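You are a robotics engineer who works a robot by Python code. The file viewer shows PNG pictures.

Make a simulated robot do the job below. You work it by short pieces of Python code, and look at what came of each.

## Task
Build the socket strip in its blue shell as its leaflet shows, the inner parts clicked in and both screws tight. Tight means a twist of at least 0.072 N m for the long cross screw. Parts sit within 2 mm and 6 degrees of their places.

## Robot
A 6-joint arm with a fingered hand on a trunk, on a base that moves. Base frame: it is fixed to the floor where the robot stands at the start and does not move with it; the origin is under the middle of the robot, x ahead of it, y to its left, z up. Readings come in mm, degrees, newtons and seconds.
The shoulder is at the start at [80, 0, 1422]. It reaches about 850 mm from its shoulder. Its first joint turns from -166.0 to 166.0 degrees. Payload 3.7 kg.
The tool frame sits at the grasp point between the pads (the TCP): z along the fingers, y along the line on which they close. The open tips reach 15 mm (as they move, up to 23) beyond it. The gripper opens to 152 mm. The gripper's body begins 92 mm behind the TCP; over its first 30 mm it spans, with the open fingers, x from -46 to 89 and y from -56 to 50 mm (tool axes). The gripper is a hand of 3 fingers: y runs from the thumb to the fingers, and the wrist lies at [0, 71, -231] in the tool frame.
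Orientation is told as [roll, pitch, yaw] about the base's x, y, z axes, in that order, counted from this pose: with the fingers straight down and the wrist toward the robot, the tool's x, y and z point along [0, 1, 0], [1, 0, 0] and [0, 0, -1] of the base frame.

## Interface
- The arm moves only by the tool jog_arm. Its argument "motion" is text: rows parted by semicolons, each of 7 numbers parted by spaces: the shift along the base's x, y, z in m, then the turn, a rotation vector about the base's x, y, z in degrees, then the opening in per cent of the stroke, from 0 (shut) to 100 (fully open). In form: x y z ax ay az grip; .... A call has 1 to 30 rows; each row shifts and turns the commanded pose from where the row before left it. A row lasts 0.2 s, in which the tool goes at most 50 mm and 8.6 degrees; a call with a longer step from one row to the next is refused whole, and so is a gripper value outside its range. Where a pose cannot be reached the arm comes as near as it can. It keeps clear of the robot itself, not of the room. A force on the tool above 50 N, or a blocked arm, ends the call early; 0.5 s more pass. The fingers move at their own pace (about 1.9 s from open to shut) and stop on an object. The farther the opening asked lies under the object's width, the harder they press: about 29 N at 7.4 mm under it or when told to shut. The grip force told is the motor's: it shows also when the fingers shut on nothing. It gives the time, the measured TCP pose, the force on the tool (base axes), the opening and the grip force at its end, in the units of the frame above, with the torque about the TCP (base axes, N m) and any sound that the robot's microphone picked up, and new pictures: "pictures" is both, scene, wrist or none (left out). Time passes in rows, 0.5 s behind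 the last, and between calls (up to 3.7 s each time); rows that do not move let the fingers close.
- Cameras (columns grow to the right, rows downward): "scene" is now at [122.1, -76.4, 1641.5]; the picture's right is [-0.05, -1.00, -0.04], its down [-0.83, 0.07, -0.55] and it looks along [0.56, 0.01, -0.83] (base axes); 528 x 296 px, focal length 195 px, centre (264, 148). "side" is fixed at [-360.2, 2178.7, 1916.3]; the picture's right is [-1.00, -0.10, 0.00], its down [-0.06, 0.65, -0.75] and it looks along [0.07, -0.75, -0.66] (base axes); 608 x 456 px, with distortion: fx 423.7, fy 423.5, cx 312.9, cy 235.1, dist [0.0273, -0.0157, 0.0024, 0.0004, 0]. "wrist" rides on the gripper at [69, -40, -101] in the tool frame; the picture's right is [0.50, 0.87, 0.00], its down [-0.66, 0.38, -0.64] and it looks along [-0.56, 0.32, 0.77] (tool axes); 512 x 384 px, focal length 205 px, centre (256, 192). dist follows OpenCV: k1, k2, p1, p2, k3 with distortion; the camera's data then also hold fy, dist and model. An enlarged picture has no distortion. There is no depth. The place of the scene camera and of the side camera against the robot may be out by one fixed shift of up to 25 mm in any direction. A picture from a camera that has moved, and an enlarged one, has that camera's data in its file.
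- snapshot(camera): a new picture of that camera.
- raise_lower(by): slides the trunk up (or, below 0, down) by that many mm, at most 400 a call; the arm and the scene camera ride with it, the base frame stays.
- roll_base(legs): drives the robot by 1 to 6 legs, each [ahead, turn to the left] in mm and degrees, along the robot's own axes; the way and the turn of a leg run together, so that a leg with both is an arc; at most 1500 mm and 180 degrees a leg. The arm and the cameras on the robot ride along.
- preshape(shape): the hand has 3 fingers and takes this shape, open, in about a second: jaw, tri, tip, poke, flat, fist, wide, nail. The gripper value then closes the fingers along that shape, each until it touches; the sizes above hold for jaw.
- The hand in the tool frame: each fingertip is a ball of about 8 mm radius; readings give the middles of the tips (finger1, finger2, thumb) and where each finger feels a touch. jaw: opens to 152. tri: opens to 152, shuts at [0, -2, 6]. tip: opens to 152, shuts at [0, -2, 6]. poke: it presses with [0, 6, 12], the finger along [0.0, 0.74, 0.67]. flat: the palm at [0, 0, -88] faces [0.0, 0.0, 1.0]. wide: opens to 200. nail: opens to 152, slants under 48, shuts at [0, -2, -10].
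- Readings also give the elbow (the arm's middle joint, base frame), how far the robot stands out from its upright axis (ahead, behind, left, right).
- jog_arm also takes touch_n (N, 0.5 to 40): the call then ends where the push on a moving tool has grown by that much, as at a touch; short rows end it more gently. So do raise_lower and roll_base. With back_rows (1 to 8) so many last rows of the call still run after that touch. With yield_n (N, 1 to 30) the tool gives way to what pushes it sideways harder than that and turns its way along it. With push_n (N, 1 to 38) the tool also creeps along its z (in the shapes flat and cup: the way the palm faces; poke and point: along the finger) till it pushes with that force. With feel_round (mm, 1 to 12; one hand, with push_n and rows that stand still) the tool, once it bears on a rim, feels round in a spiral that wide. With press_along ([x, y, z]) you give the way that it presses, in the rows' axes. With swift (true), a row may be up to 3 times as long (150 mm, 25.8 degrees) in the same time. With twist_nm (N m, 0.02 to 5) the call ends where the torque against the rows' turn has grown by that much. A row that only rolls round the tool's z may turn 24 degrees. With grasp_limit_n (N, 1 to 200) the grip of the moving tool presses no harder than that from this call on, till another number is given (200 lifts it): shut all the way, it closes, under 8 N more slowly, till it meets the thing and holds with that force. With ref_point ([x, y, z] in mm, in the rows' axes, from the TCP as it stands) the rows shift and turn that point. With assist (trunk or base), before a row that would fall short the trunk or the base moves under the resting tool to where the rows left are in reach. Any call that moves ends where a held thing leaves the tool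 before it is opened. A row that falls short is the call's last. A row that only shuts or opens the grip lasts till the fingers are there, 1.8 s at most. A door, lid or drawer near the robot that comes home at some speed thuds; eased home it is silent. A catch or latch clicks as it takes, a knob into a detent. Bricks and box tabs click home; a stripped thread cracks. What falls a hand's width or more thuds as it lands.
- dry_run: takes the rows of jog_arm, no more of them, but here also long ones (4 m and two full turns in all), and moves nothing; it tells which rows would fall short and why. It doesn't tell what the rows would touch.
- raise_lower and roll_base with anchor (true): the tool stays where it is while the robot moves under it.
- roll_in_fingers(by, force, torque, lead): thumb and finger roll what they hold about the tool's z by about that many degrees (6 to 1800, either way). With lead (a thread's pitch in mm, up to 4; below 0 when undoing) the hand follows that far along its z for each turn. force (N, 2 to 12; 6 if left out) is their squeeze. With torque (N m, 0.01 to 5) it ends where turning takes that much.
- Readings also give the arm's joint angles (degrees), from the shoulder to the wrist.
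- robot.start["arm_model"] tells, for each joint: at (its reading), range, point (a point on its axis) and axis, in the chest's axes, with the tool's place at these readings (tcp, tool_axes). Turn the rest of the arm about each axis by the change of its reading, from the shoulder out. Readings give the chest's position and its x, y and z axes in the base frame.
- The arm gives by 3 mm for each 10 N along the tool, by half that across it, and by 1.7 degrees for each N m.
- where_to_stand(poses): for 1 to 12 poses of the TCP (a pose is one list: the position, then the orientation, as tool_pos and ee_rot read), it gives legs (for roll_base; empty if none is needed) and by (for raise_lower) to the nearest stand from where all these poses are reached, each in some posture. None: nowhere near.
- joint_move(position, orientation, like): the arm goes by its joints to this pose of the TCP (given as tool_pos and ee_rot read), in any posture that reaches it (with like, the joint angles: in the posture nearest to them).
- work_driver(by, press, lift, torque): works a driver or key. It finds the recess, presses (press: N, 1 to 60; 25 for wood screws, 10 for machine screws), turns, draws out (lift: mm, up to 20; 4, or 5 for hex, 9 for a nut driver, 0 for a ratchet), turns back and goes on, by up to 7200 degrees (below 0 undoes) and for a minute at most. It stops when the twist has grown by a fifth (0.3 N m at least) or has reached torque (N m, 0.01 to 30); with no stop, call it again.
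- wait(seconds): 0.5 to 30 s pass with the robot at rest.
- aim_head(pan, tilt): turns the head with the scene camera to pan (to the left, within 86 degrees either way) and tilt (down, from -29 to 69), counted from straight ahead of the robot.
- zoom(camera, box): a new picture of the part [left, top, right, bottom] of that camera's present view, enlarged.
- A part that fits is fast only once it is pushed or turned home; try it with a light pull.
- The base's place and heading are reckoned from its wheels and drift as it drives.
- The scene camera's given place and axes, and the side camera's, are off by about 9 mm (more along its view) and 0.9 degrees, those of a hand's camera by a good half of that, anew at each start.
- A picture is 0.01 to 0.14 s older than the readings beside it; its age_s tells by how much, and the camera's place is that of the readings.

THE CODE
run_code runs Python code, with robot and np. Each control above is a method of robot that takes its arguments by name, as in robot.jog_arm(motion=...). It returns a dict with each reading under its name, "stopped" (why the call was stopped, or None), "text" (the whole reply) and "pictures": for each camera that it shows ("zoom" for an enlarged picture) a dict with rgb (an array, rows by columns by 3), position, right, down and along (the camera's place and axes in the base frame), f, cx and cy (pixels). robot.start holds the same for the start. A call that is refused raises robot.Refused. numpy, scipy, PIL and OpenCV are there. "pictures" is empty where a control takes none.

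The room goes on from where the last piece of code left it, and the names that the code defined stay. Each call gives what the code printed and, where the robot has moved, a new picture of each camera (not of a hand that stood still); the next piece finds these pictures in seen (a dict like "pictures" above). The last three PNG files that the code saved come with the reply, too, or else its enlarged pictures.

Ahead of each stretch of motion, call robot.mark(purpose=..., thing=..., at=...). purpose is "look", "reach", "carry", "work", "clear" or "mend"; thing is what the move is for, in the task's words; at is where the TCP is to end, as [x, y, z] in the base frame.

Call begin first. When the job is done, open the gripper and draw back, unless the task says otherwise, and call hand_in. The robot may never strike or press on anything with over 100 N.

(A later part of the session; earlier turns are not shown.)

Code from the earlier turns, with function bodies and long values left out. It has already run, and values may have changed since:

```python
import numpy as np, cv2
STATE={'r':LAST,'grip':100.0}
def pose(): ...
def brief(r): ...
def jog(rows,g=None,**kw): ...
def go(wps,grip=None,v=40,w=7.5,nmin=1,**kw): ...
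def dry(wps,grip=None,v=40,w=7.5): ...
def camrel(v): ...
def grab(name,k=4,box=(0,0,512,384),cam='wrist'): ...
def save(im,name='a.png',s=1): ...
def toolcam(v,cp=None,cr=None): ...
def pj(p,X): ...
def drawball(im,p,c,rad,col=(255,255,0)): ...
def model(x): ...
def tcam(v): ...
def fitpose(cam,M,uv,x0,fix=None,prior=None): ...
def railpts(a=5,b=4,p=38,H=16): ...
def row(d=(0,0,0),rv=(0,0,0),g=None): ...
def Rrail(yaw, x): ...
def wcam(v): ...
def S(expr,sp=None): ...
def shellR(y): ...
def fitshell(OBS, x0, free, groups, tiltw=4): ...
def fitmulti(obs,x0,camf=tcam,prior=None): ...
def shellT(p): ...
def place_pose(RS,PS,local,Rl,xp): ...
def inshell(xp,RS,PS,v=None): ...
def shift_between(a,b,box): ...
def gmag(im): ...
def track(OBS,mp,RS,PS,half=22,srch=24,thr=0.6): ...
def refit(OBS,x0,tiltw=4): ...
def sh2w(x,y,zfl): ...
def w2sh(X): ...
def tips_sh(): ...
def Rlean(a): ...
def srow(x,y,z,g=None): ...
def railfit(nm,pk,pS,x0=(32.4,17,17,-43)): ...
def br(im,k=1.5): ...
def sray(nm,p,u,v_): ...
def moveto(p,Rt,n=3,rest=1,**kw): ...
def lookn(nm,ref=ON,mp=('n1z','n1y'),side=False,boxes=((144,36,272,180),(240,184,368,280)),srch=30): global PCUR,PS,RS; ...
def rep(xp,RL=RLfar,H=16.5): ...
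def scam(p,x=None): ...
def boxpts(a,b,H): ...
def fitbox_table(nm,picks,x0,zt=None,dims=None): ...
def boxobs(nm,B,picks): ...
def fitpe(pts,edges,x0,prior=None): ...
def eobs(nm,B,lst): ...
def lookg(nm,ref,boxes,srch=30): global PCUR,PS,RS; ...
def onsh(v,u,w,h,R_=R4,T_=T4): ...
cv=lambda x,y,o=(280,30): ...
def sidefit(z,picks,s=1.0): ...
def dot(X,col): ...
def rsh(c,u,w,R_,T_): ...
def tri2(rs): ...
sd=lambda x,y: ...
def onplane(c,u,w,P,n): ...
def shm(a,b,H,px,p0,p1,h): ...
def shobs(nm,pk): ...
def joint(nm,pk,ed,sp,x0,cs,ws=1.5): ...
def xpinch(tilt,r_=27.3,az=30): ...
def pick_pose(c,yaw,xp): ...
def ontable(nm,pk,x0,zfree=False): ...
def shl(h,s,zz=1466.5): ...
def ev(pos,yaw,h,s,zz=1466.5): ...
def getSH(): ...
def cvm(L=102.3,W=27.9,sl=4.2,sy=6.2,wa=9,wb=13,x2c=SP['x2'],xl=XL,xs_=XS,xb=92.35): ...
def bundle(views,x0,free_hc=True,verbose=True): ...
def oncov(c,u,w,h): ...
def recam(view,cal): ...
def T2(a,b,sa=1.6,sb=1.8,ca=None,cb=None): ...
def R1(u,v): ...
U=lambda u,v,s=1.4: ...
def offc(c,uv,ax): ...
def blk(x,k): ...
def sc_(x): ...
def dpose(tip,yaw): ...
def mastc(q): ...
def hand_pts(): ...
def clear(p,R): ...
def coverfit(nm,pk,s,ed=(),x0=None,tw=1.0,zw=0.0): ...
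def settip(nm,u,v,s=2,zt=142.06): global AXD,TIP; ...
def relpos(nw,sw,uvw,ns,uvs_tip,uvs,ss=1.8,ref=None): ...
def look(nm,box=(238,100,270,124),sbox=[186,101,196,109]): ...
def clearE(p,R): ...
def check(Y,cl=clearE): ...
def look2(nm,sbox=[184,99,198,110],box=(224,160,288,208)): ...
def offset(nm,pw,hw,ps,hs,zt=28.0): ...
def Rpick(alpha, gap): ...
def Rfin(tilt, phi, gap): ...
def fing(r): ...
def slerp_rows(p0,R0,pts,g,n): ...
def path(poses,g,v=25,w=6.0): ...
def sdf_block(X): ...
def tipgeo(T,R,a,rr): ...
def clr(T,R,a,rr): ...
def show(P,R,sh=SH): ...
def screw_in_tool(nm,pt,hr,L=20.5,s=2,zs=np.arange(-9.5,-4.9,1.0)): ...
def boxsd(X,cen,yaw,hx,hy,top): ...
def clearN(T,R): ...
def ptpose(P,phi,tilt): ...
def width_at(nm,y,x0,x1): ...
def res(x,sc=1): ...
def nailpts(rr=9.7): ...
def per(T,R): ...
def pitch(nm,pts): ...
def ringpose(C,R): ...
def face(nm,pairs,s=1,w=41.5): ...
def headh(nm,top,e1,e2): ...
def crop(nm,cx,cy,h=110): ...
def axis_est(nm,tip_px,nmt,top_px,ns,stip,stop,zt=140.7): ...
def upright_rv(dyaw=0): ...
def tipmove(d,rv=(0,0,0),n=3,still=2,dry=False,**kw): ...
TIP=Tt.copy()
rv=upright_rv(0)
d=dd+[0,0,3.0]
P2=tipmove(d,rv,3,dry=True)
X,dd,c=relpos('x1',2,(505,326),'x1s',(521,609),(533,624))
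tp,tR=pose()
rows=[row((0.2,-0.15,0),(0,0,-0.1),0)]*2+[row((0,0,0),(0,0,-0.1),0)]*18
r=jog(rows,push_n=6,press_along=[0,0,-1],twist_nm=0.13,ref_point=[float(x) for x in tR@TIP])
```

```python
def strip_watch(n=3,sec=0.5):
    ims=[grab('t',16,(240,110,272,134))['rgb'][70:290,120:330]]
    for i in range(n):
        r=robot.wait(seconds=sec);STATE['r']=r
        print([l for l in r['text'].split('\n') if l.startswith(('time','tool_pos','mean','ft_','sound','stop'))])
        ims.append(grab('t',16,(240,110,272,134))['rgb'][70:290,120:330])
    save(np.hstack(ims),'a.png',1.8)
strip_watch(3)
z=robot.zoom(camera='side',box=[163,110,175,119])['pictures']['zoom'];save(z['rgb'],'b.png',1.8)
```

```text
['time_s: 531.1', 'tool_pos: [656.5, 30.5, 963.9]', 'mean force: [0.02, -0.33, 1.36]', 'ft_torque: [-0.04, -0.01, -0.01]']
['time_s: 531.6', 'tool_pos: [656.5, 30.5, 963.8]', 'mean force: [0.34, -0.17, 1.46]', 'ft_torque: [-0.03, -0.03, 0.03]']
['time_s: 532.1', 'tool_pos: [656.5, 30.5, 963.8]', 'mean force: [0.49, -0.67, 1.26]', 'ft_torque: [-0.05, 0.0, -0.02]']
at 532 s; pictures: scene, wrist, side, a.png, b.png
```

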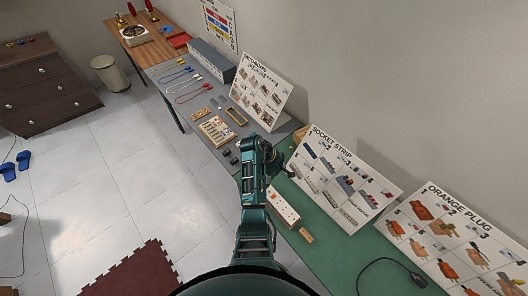

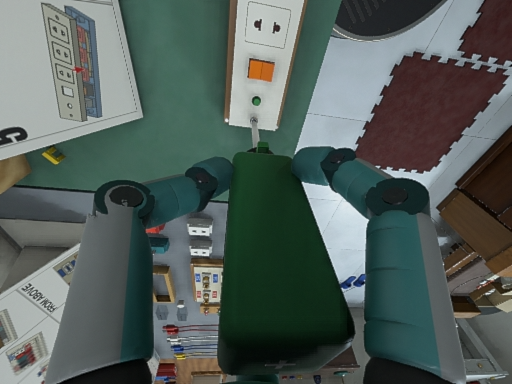

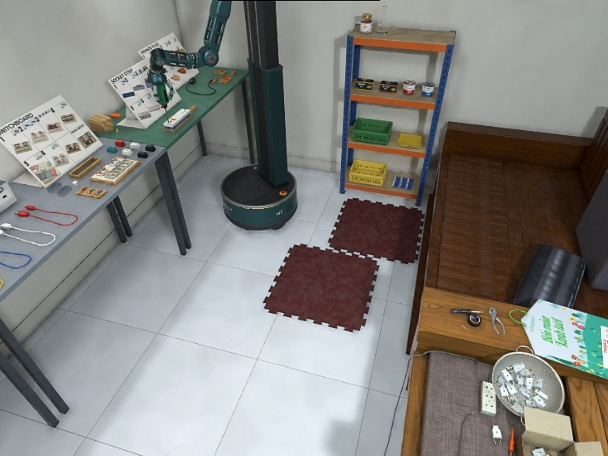

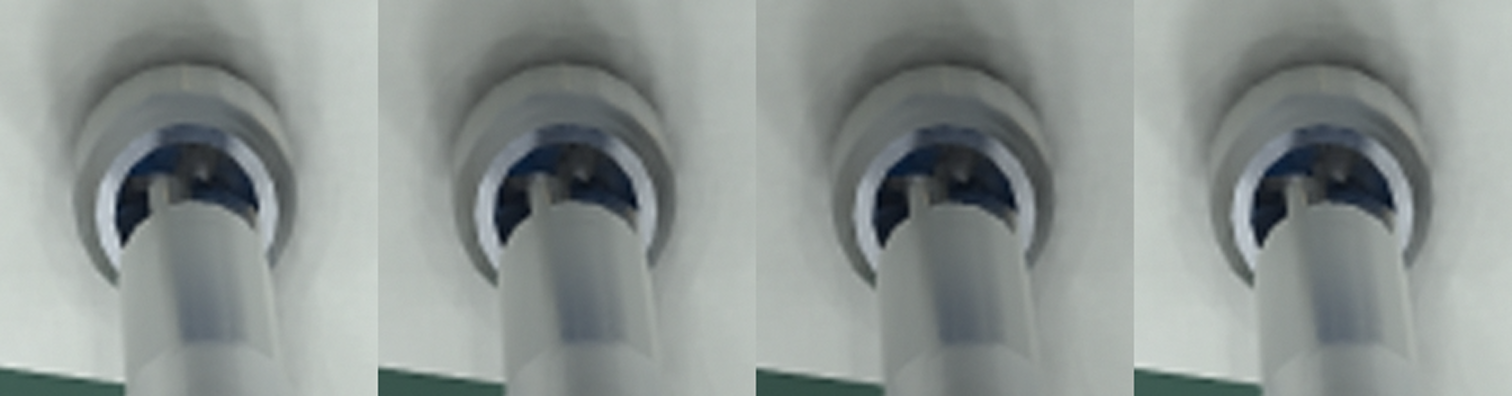

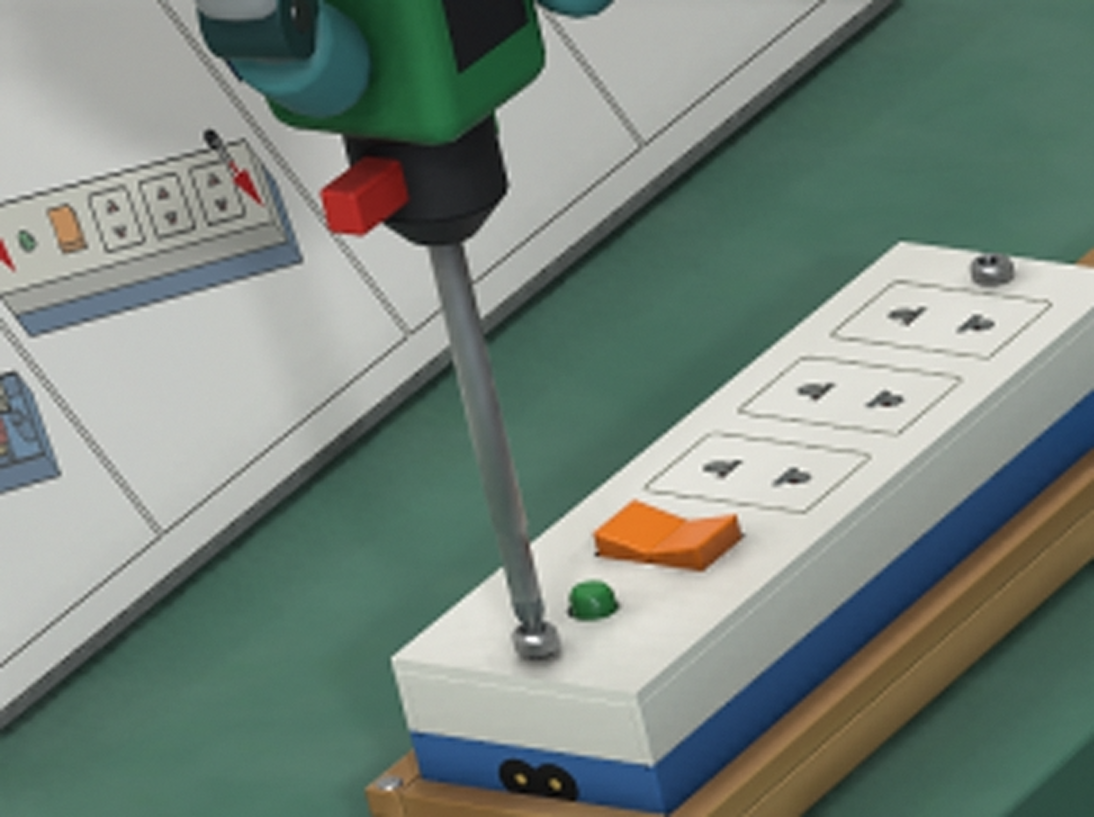

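```python
tp,tR=pose()
rows=[row((0,0,0),(0,0,-0.1),0)]*30
r=jog(rows,push_n=7,press_along=[0,0,-1],twist_nm=0.13,ref_point=[float(x) for x in tR@TIP])
print([l for l in r['text'].split('\n') if 'sound' in l])
if r['stopped']:
    r=jog([row((0,0,1.2),g=0)]+[row(g=0)]*2)
look('x4',box=(240,110,272,134),sbox=[163,110,175,119])
```

```text
time_s: 538.6
tool_pos: [654.5, 31.2, 961.1]
ee_rot: [1.2, -2.0, 145.2]
force: [-0.8, -0.5, 4.6]
ft_torque: [0.0, -0.05, 0.02]
grip_width: 45.1
grip_force: 29.0
fingertips: [[28.6, 17.1, 6.1], [-24.7, 15.5, 4.2], [0.0, -23.2, 3.4]]
touch: [[24.5, 14.9, 5.6], [-21.2, 13.1, 3.4], [2.6, -18.7, 4.3]]
joint angles: [-0.5, 18.4, 0.0, 88.3, -37.1, -95.8, -112.0]
joints allow a turn about the tool's z of: [30.0, -60.0]
[]
at 539 s; pictures: scene, wrist, side, a.png, b.png
```

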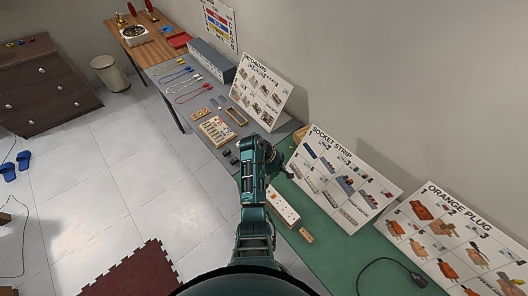

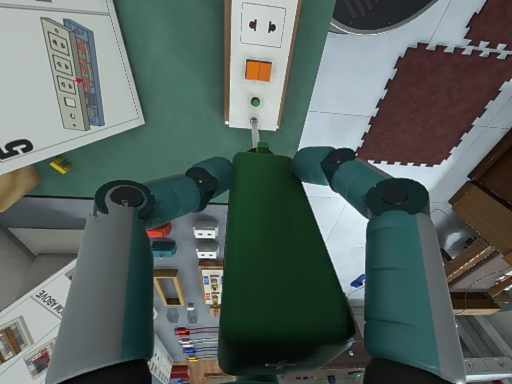

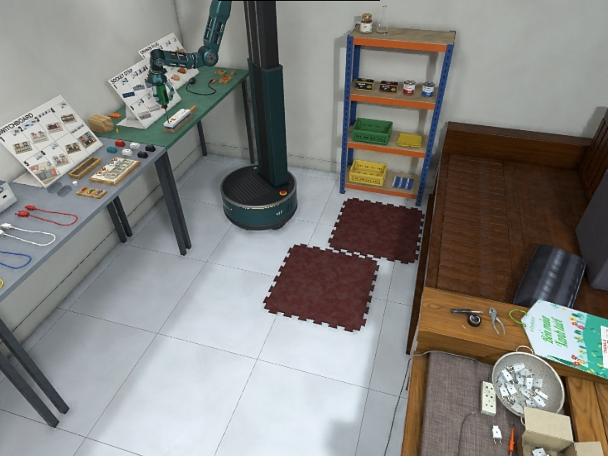

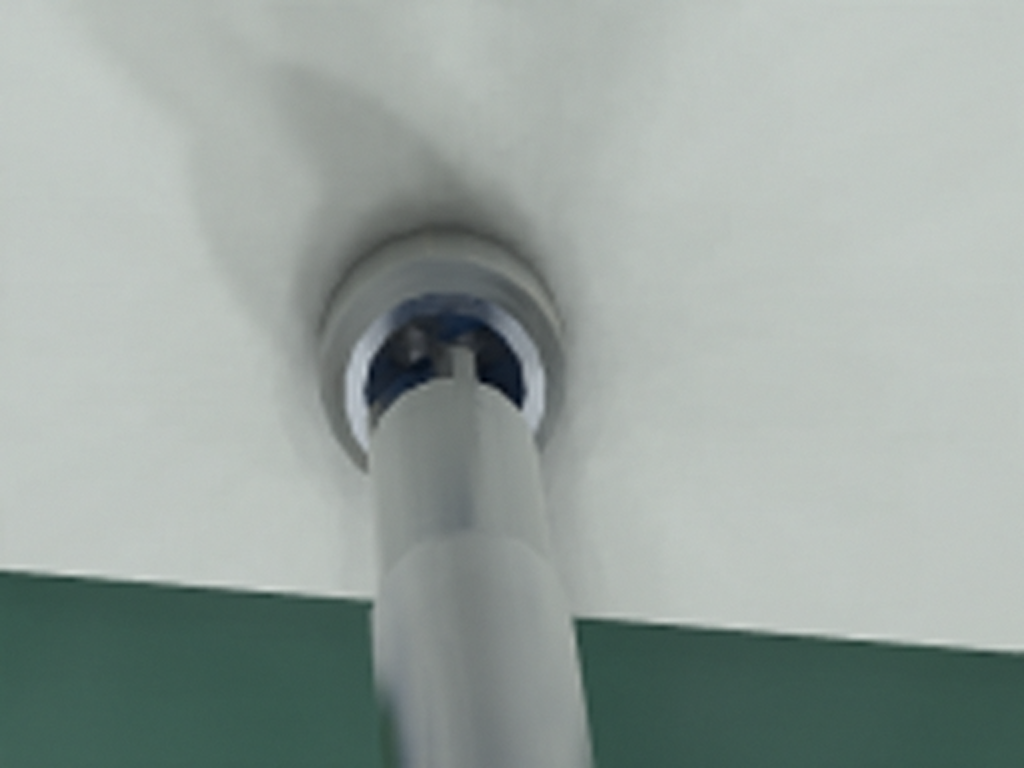

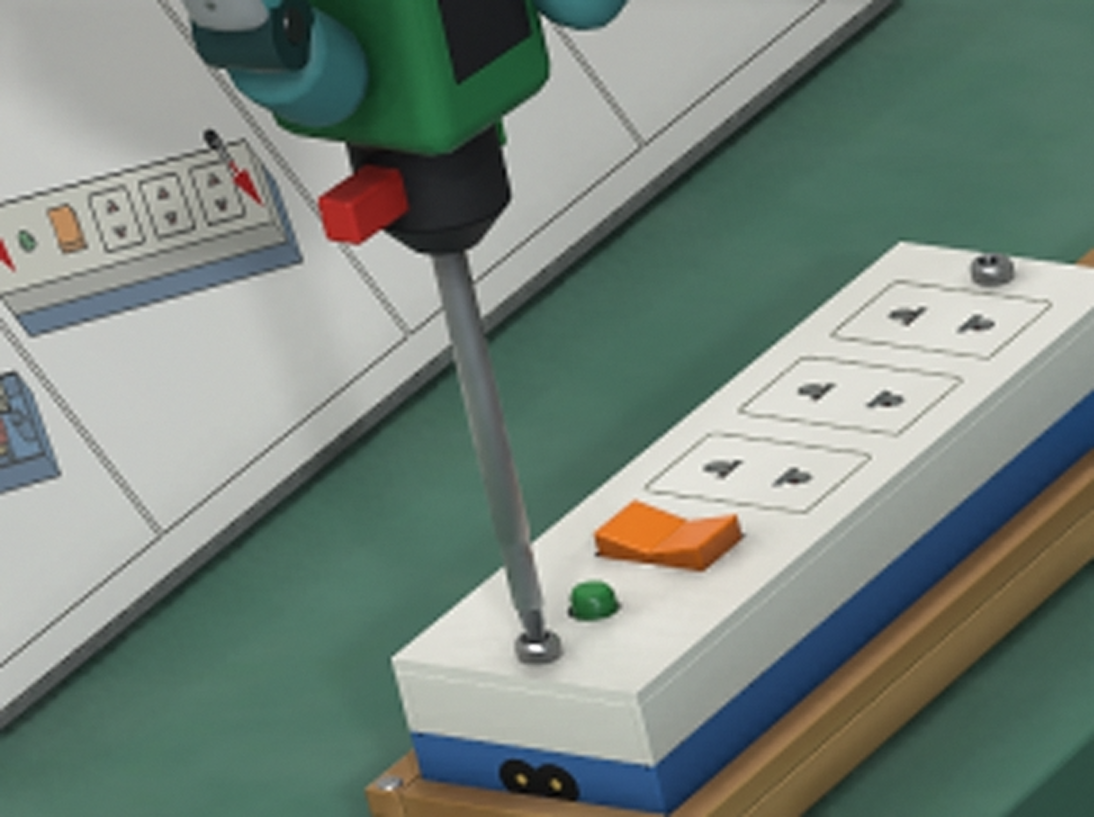

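```python
r=jog([row((0,0,0.7),g=0)]*2+[row(g=0)]*3)
look('x5',box=(240,110,272,134),sbox=[163,110,175,119])
```

```text
time_s: 541.8
tool_pos: [654.4, 32.1, 961.5]
ee_rot: [1.2, -2.1, 144.8]
force: [0.0, -0.7, -2.7]
mean force: [0.41, -0.28, -1.39]
ft_torque: [-0.01, -0.05, 0.08]
grip_width: 45.1
grip_force: 28.9
fingertips: [[28.6, 17.1, 6.1], [-24.7, 15.5, 4.2], [0.0, -23.2, 3.4]]
touch: [[25.5, 15.4, 4.0], [-21.2, 13.0, 3.8], [1.4, -18.8, 4.0]]
joint angles: [-0.6, 18.4, 0.0, 88.4, -37.2, -96.0, -111.7]
joints allow a turn about the tool's z of: [30.0, -60.0]
at 542 s; pictures: scene, wrist, side, a.png, b.png
```

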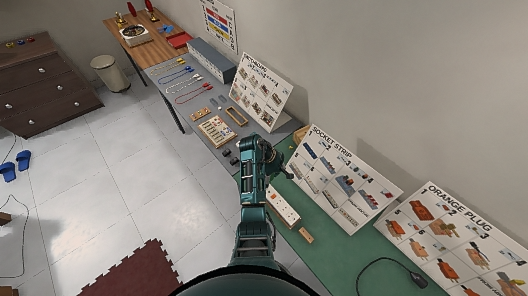

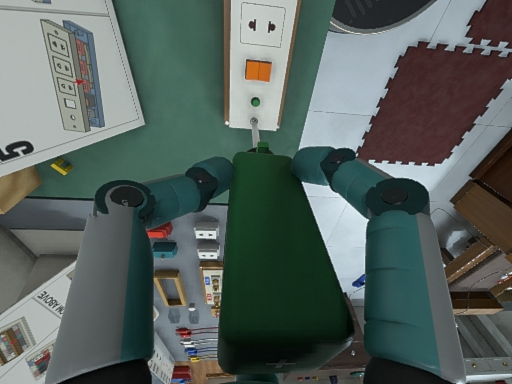

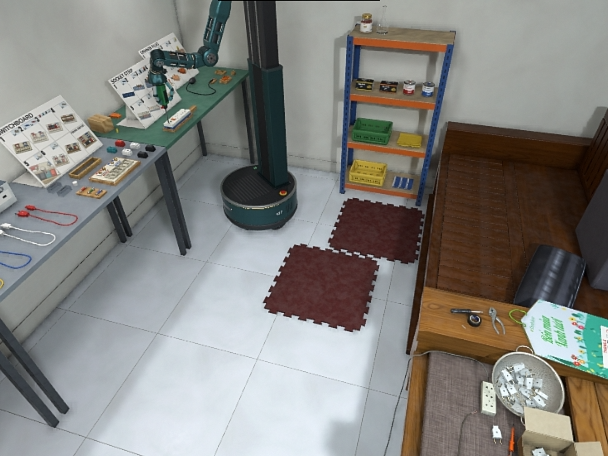

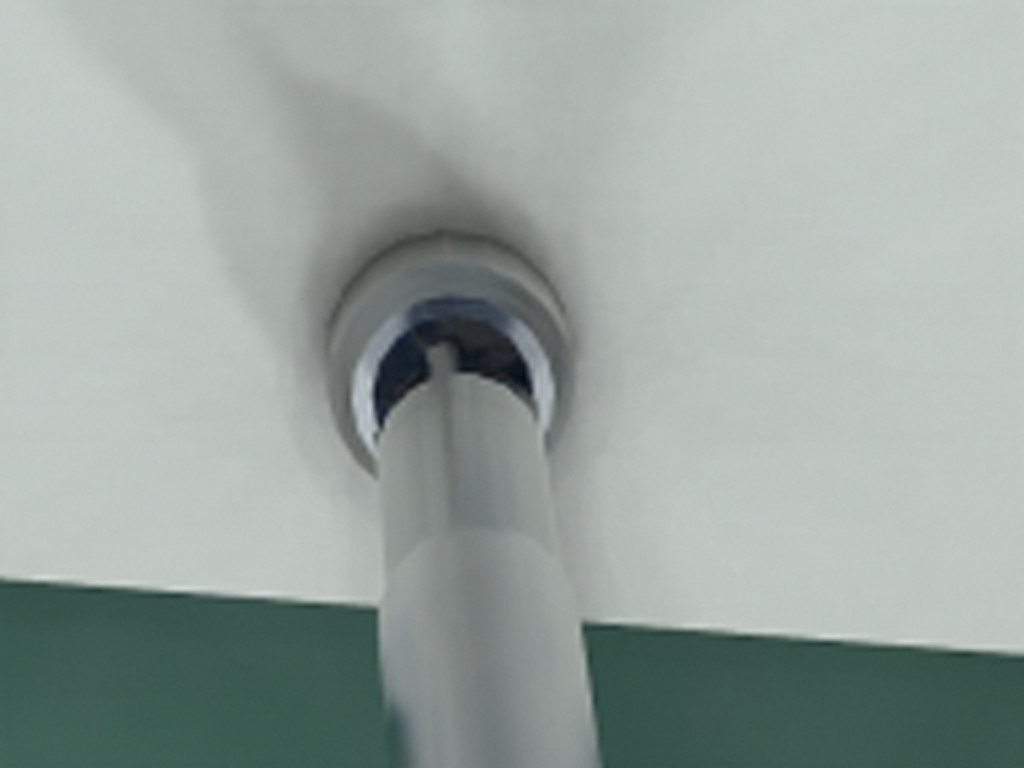

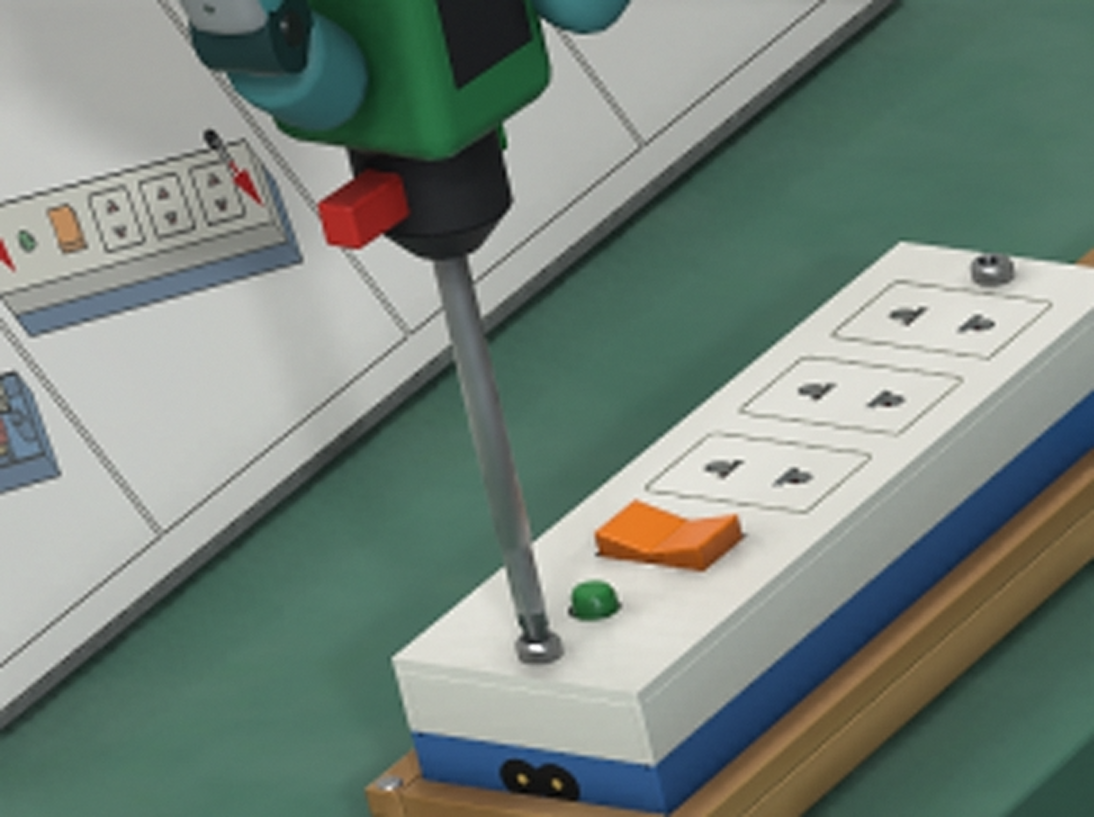

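```python
tp,tR=pose()
r=jog([row((0,0,-0.2),(0,0,-0.6),0)]*2+[row((0,0,0),(0,0,-0.6),0)]*24,ref_point=[float(x) for x in tR@TIP],twist_nm=0.06)
look('x6',box=(240,110,272,134),sbox=[163,110,175,119])
```

```text
time_s: 545.1
tool_pos: [654.2, 31.7, 961.6]
ee_rot: [1.0, -2.1, 140.7]
force: [-0.4, -0.5, -1.6]
ft_torque: [-0.01, 0.0, 0.09]
grip_width: 45.3
grip_force: 29.4
fingertips: [[28.6, 17.1, 6.1], [-24.7, 15.5, 4.2], [0.0, -23.2, 3.4]]
touch: [[25.2, 14.8, 5.1], [-20.9, 13.0, 4.0], [1.5, -19.4, 4.1]]
joint angles: [-0.6, 18.9, 0.0, 87.6, -38.0, -98.0, -108.2]
joints allow a turn about the tool's z of: [30.0, -60.0]
stopped in row 8: the torque grew by the amount asked; the commanded pose is now the measured one
at 545 s; pictures: scene, wrist, side, a.png, b.png
```

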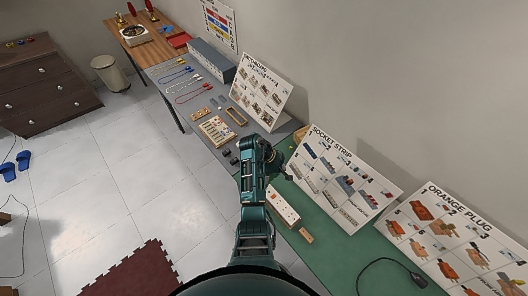

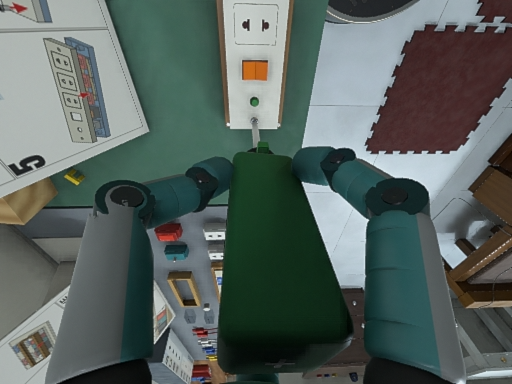

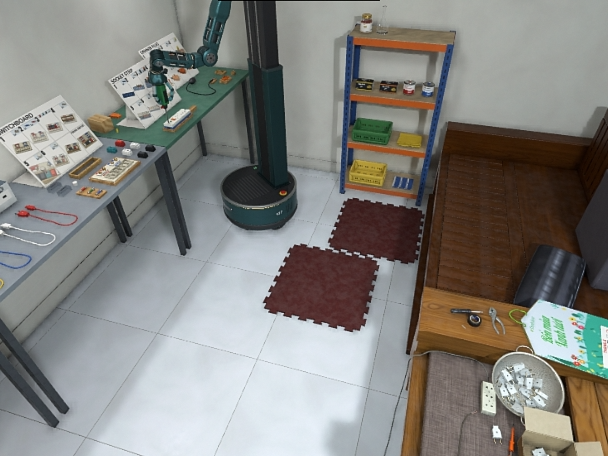

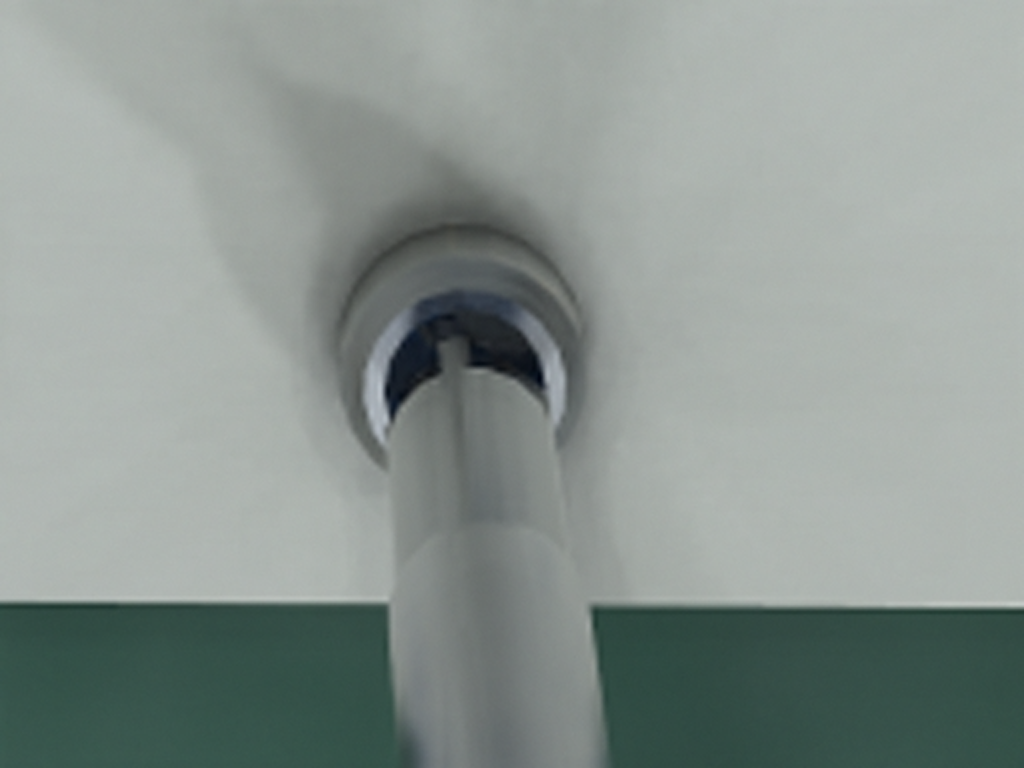

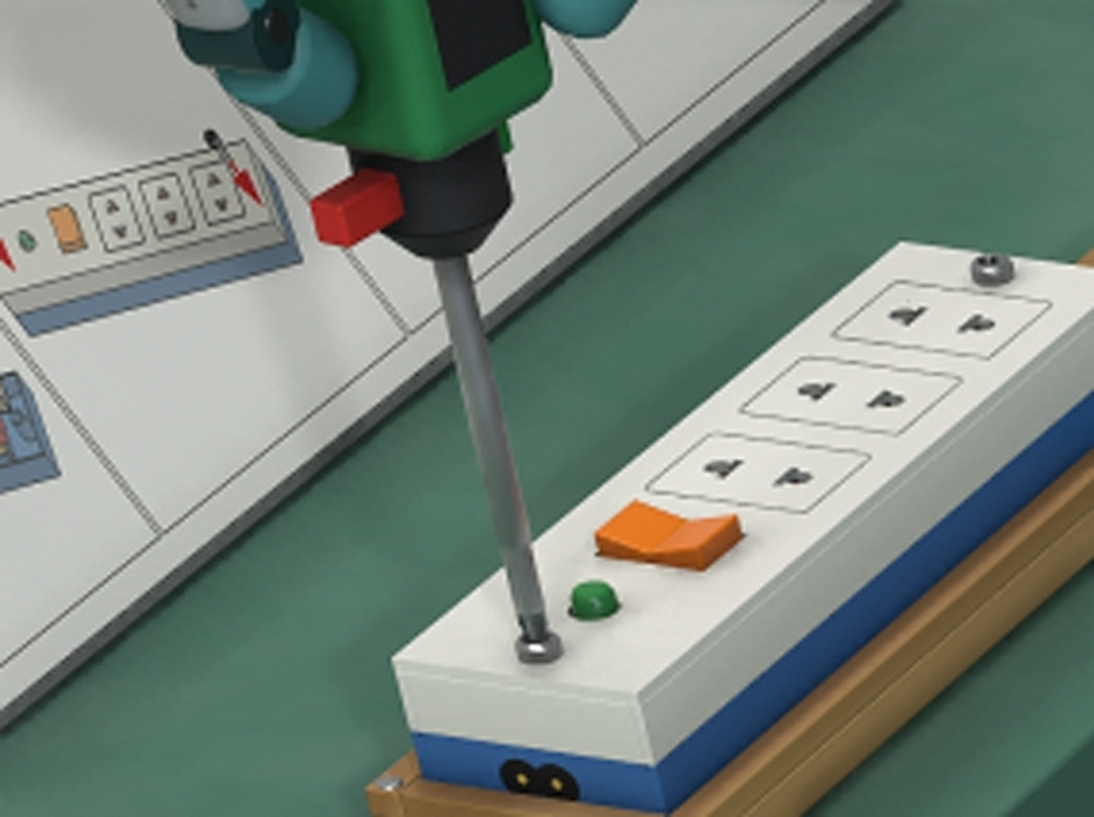

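```python
tp,tR=pose()
r=jog([row((0,0,-0.15),(0,0,-1.25),0)]*2+[row((0,0,0),(0,0,-1.25),0)]*14,ref_point=[float(x) for x in tR@TIP],twist_nm=0.08)
look('x7',box=(240,110,272,134),sbox=[163,110,175,119])
```

```text
time_s: 549.2
tool_pos: [651.1, 30.8, 962.0]
ee_rot: [1.0, -2.0, 120.7]
force: [1.4, -0.1, 0.1]
ft_torque: [-0.08, -0.08, -0.01]
grip_width: 45.3
grip_force: 29.2
fingertips: [[28.6, 17.1, 6.1], [-26.0, 14.4, 3.9], [0.0, -23.2, 3.4]]
touch: [[25.0, 15.6, 5.2], [-21.4, 13.2, 3.9], [2.3, -19.5, 3.5]]
joint angles: [-0.8, 22.4, 0.0, 82.1, -39.6, -108.8, -91.4]
joints allow a turn about the tool's z of: [10.0, -80.0]
at 549 s; pictures: scene, wrist, side, a.png, b.png
```

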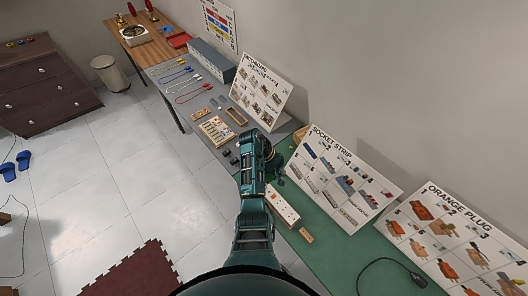

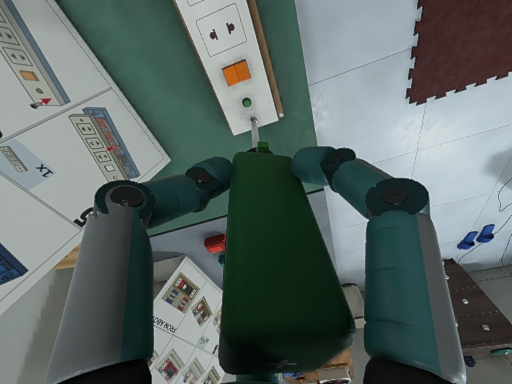

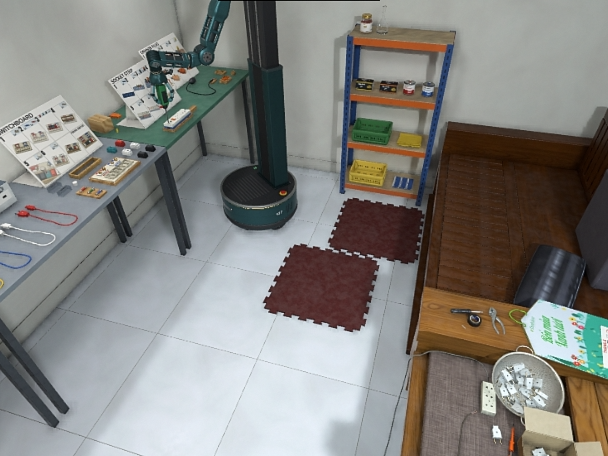

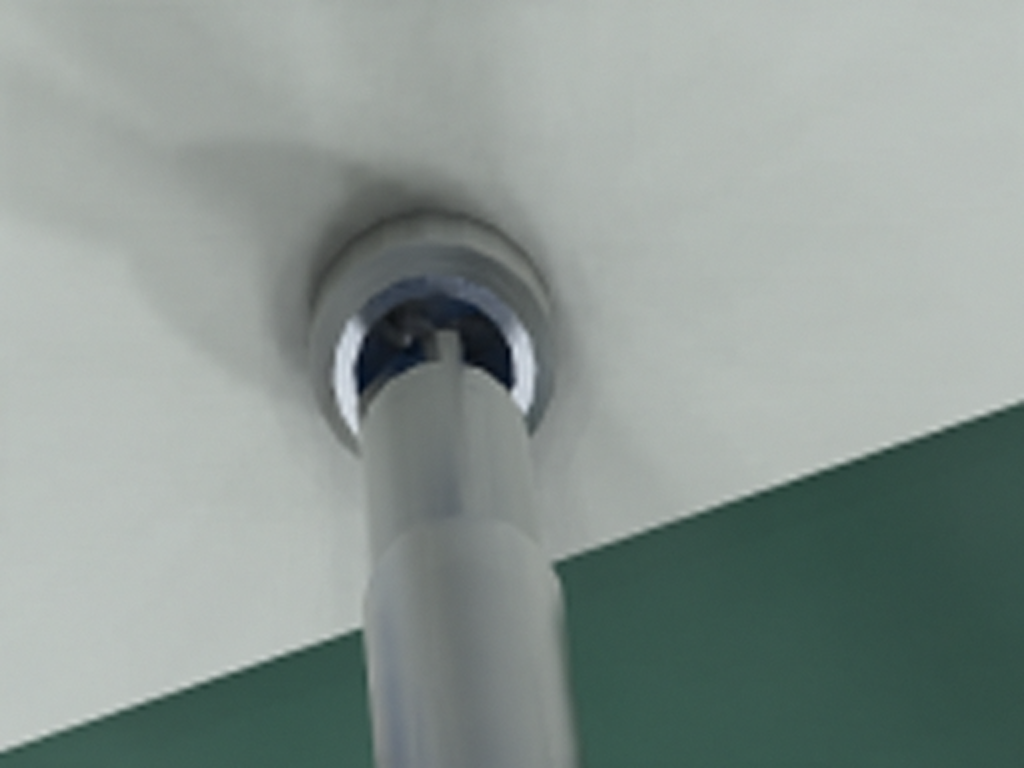

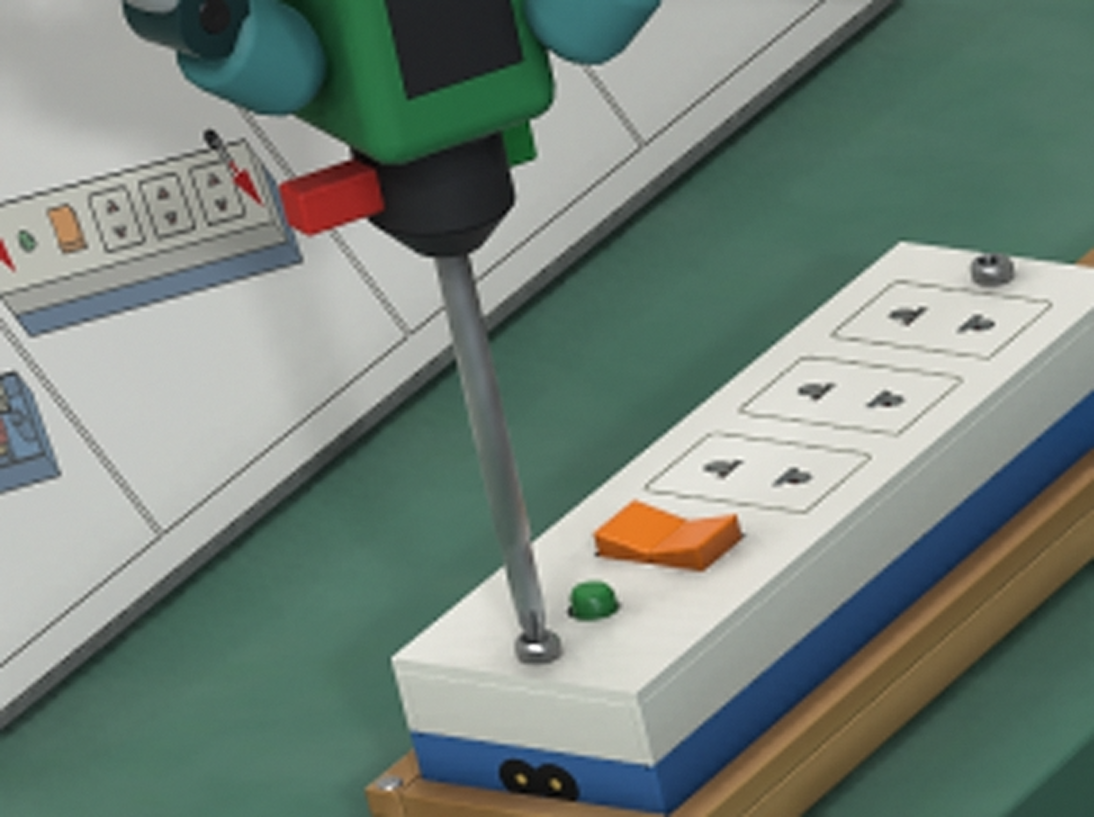

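```python
tp,tR=pose()
rows=[row((0,0,0.5),(0,0,3),0),row((0,0,0.3),(0,0,7),0)]+[row((0,0,0),(0,0,8),0)]*3+[row((0,0,0),(0,0,4),0)]
# free-tip offset: head sits left of and level with the unloaded tip
print(robot.dry_run(motion='; '.join(rows))['text'].split('\n')[0])
r=jog(rows+[row(g=0)]*2,ref_point=[float(x) for x in tR@TIP])
look('x8',box=(240,110,272,134),sbox=[163,110,175,119])
```

```text
every row is in reach
time_s: 551.3
tool_pos: [657.6, 33.3, 961.8]
ee_rot: [1.3, -2.1, 158.4]
force: [-0.3, 0.4, -1.9]
mean force: [0.2, -0.3, -1.04]
ft_torque: [-0.03, 0.01, 0.0]
grip_width: 45.3
grip_force: 28.9
fingertips: [[28.6, 17.1, 6.1], [-26.0, 14.4, 3.9], [0.0, -23.2, 3.4]]
touch: [[25.9, 14.4, 5.2], [-20.6, 12.9, 3.9], [2.2, -18.6, 3.7]]
joint angles: [0.1, 16.4, 0.0, 91.6, -33.5, -89.1, -123.4]
joints allow a turn about the tool's z of: [50.0, -40.0]
at 551 s; pictures: scene, wrist, side, a.png, b.png
```

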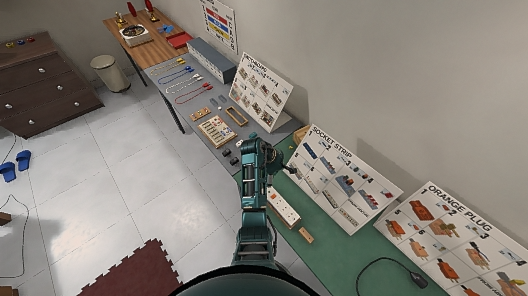

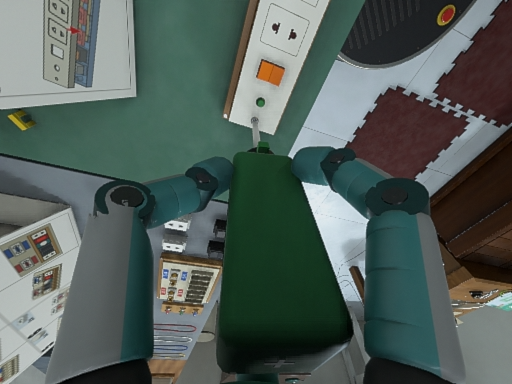

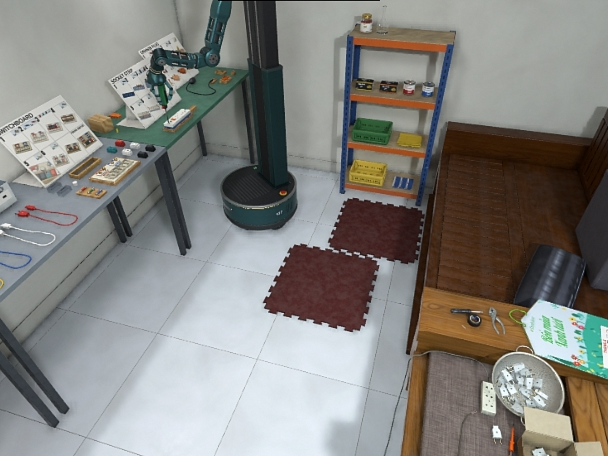

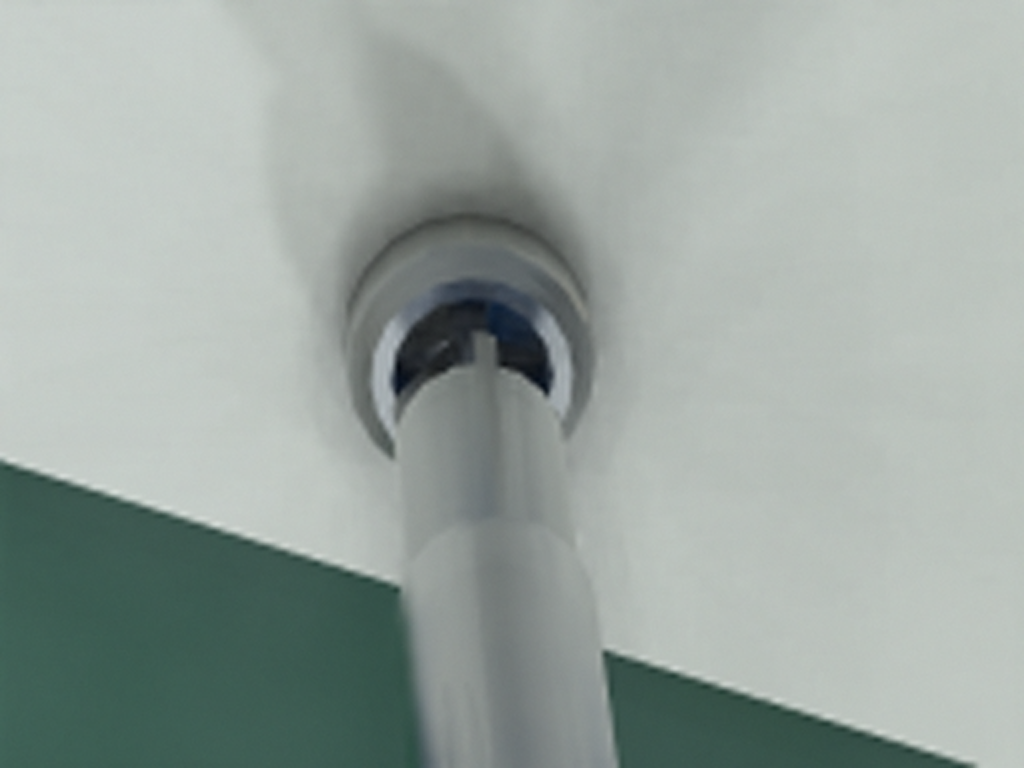

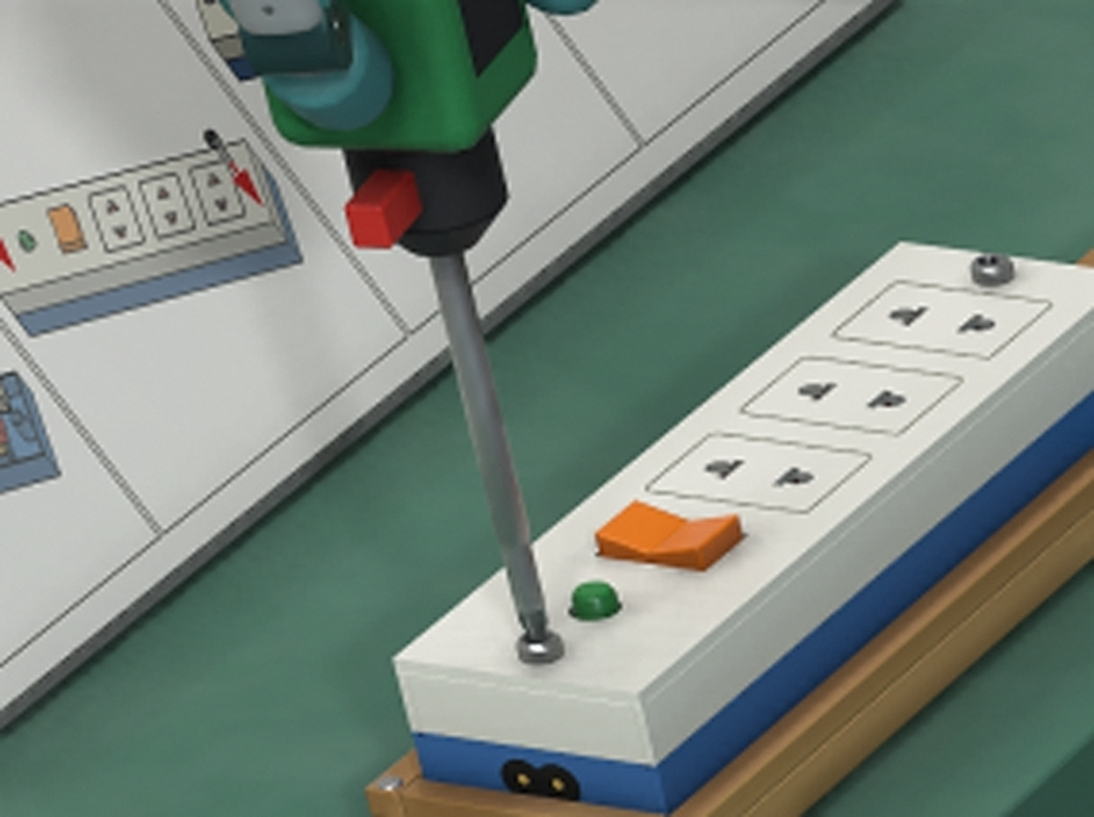

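```python
tp,tR=pose()
r=jog([row((0,0,0),(0,0,2),0)]*2+[row(g=0)]*4,ref_point=[float(x) for x in tR@TIP],push_n=3.5,press_along=[0,0,-1])
look('x9',box=(240,110,272,134),sbox=[163,110,175,119])
```

```text
time_s: 553.0
tool_pos: [657.8, 32.3, 961.9]
ee_rot: [0.9, -2.4, 162.4]
force: [0.0, 0.4, -0.4]
mean force: [0.03, -0.06, -0.3]
ft_torque: [0.0, 0.0, -0.04]
grip_width: 45.3
grip_force: 29.2
fingertips: [[28.6, 17.1, 6.1], [-26.0, 14.4, 3.9], [0.0, -23.2, 3.4]]
touch: [[25.0, 14.6, 4.8], [-21.3, 13.0, 4.3], [1.8, -18.9, 3.7]]
joint angles: [0.7, 15.8, 0.0, 92.3, -31.5, -86.9, -127.1]
joints allow a turn about the tool's z of: [50.0, -40.0]
at 553 s; pictures: scene, wrist, side, a.png, b.png
```

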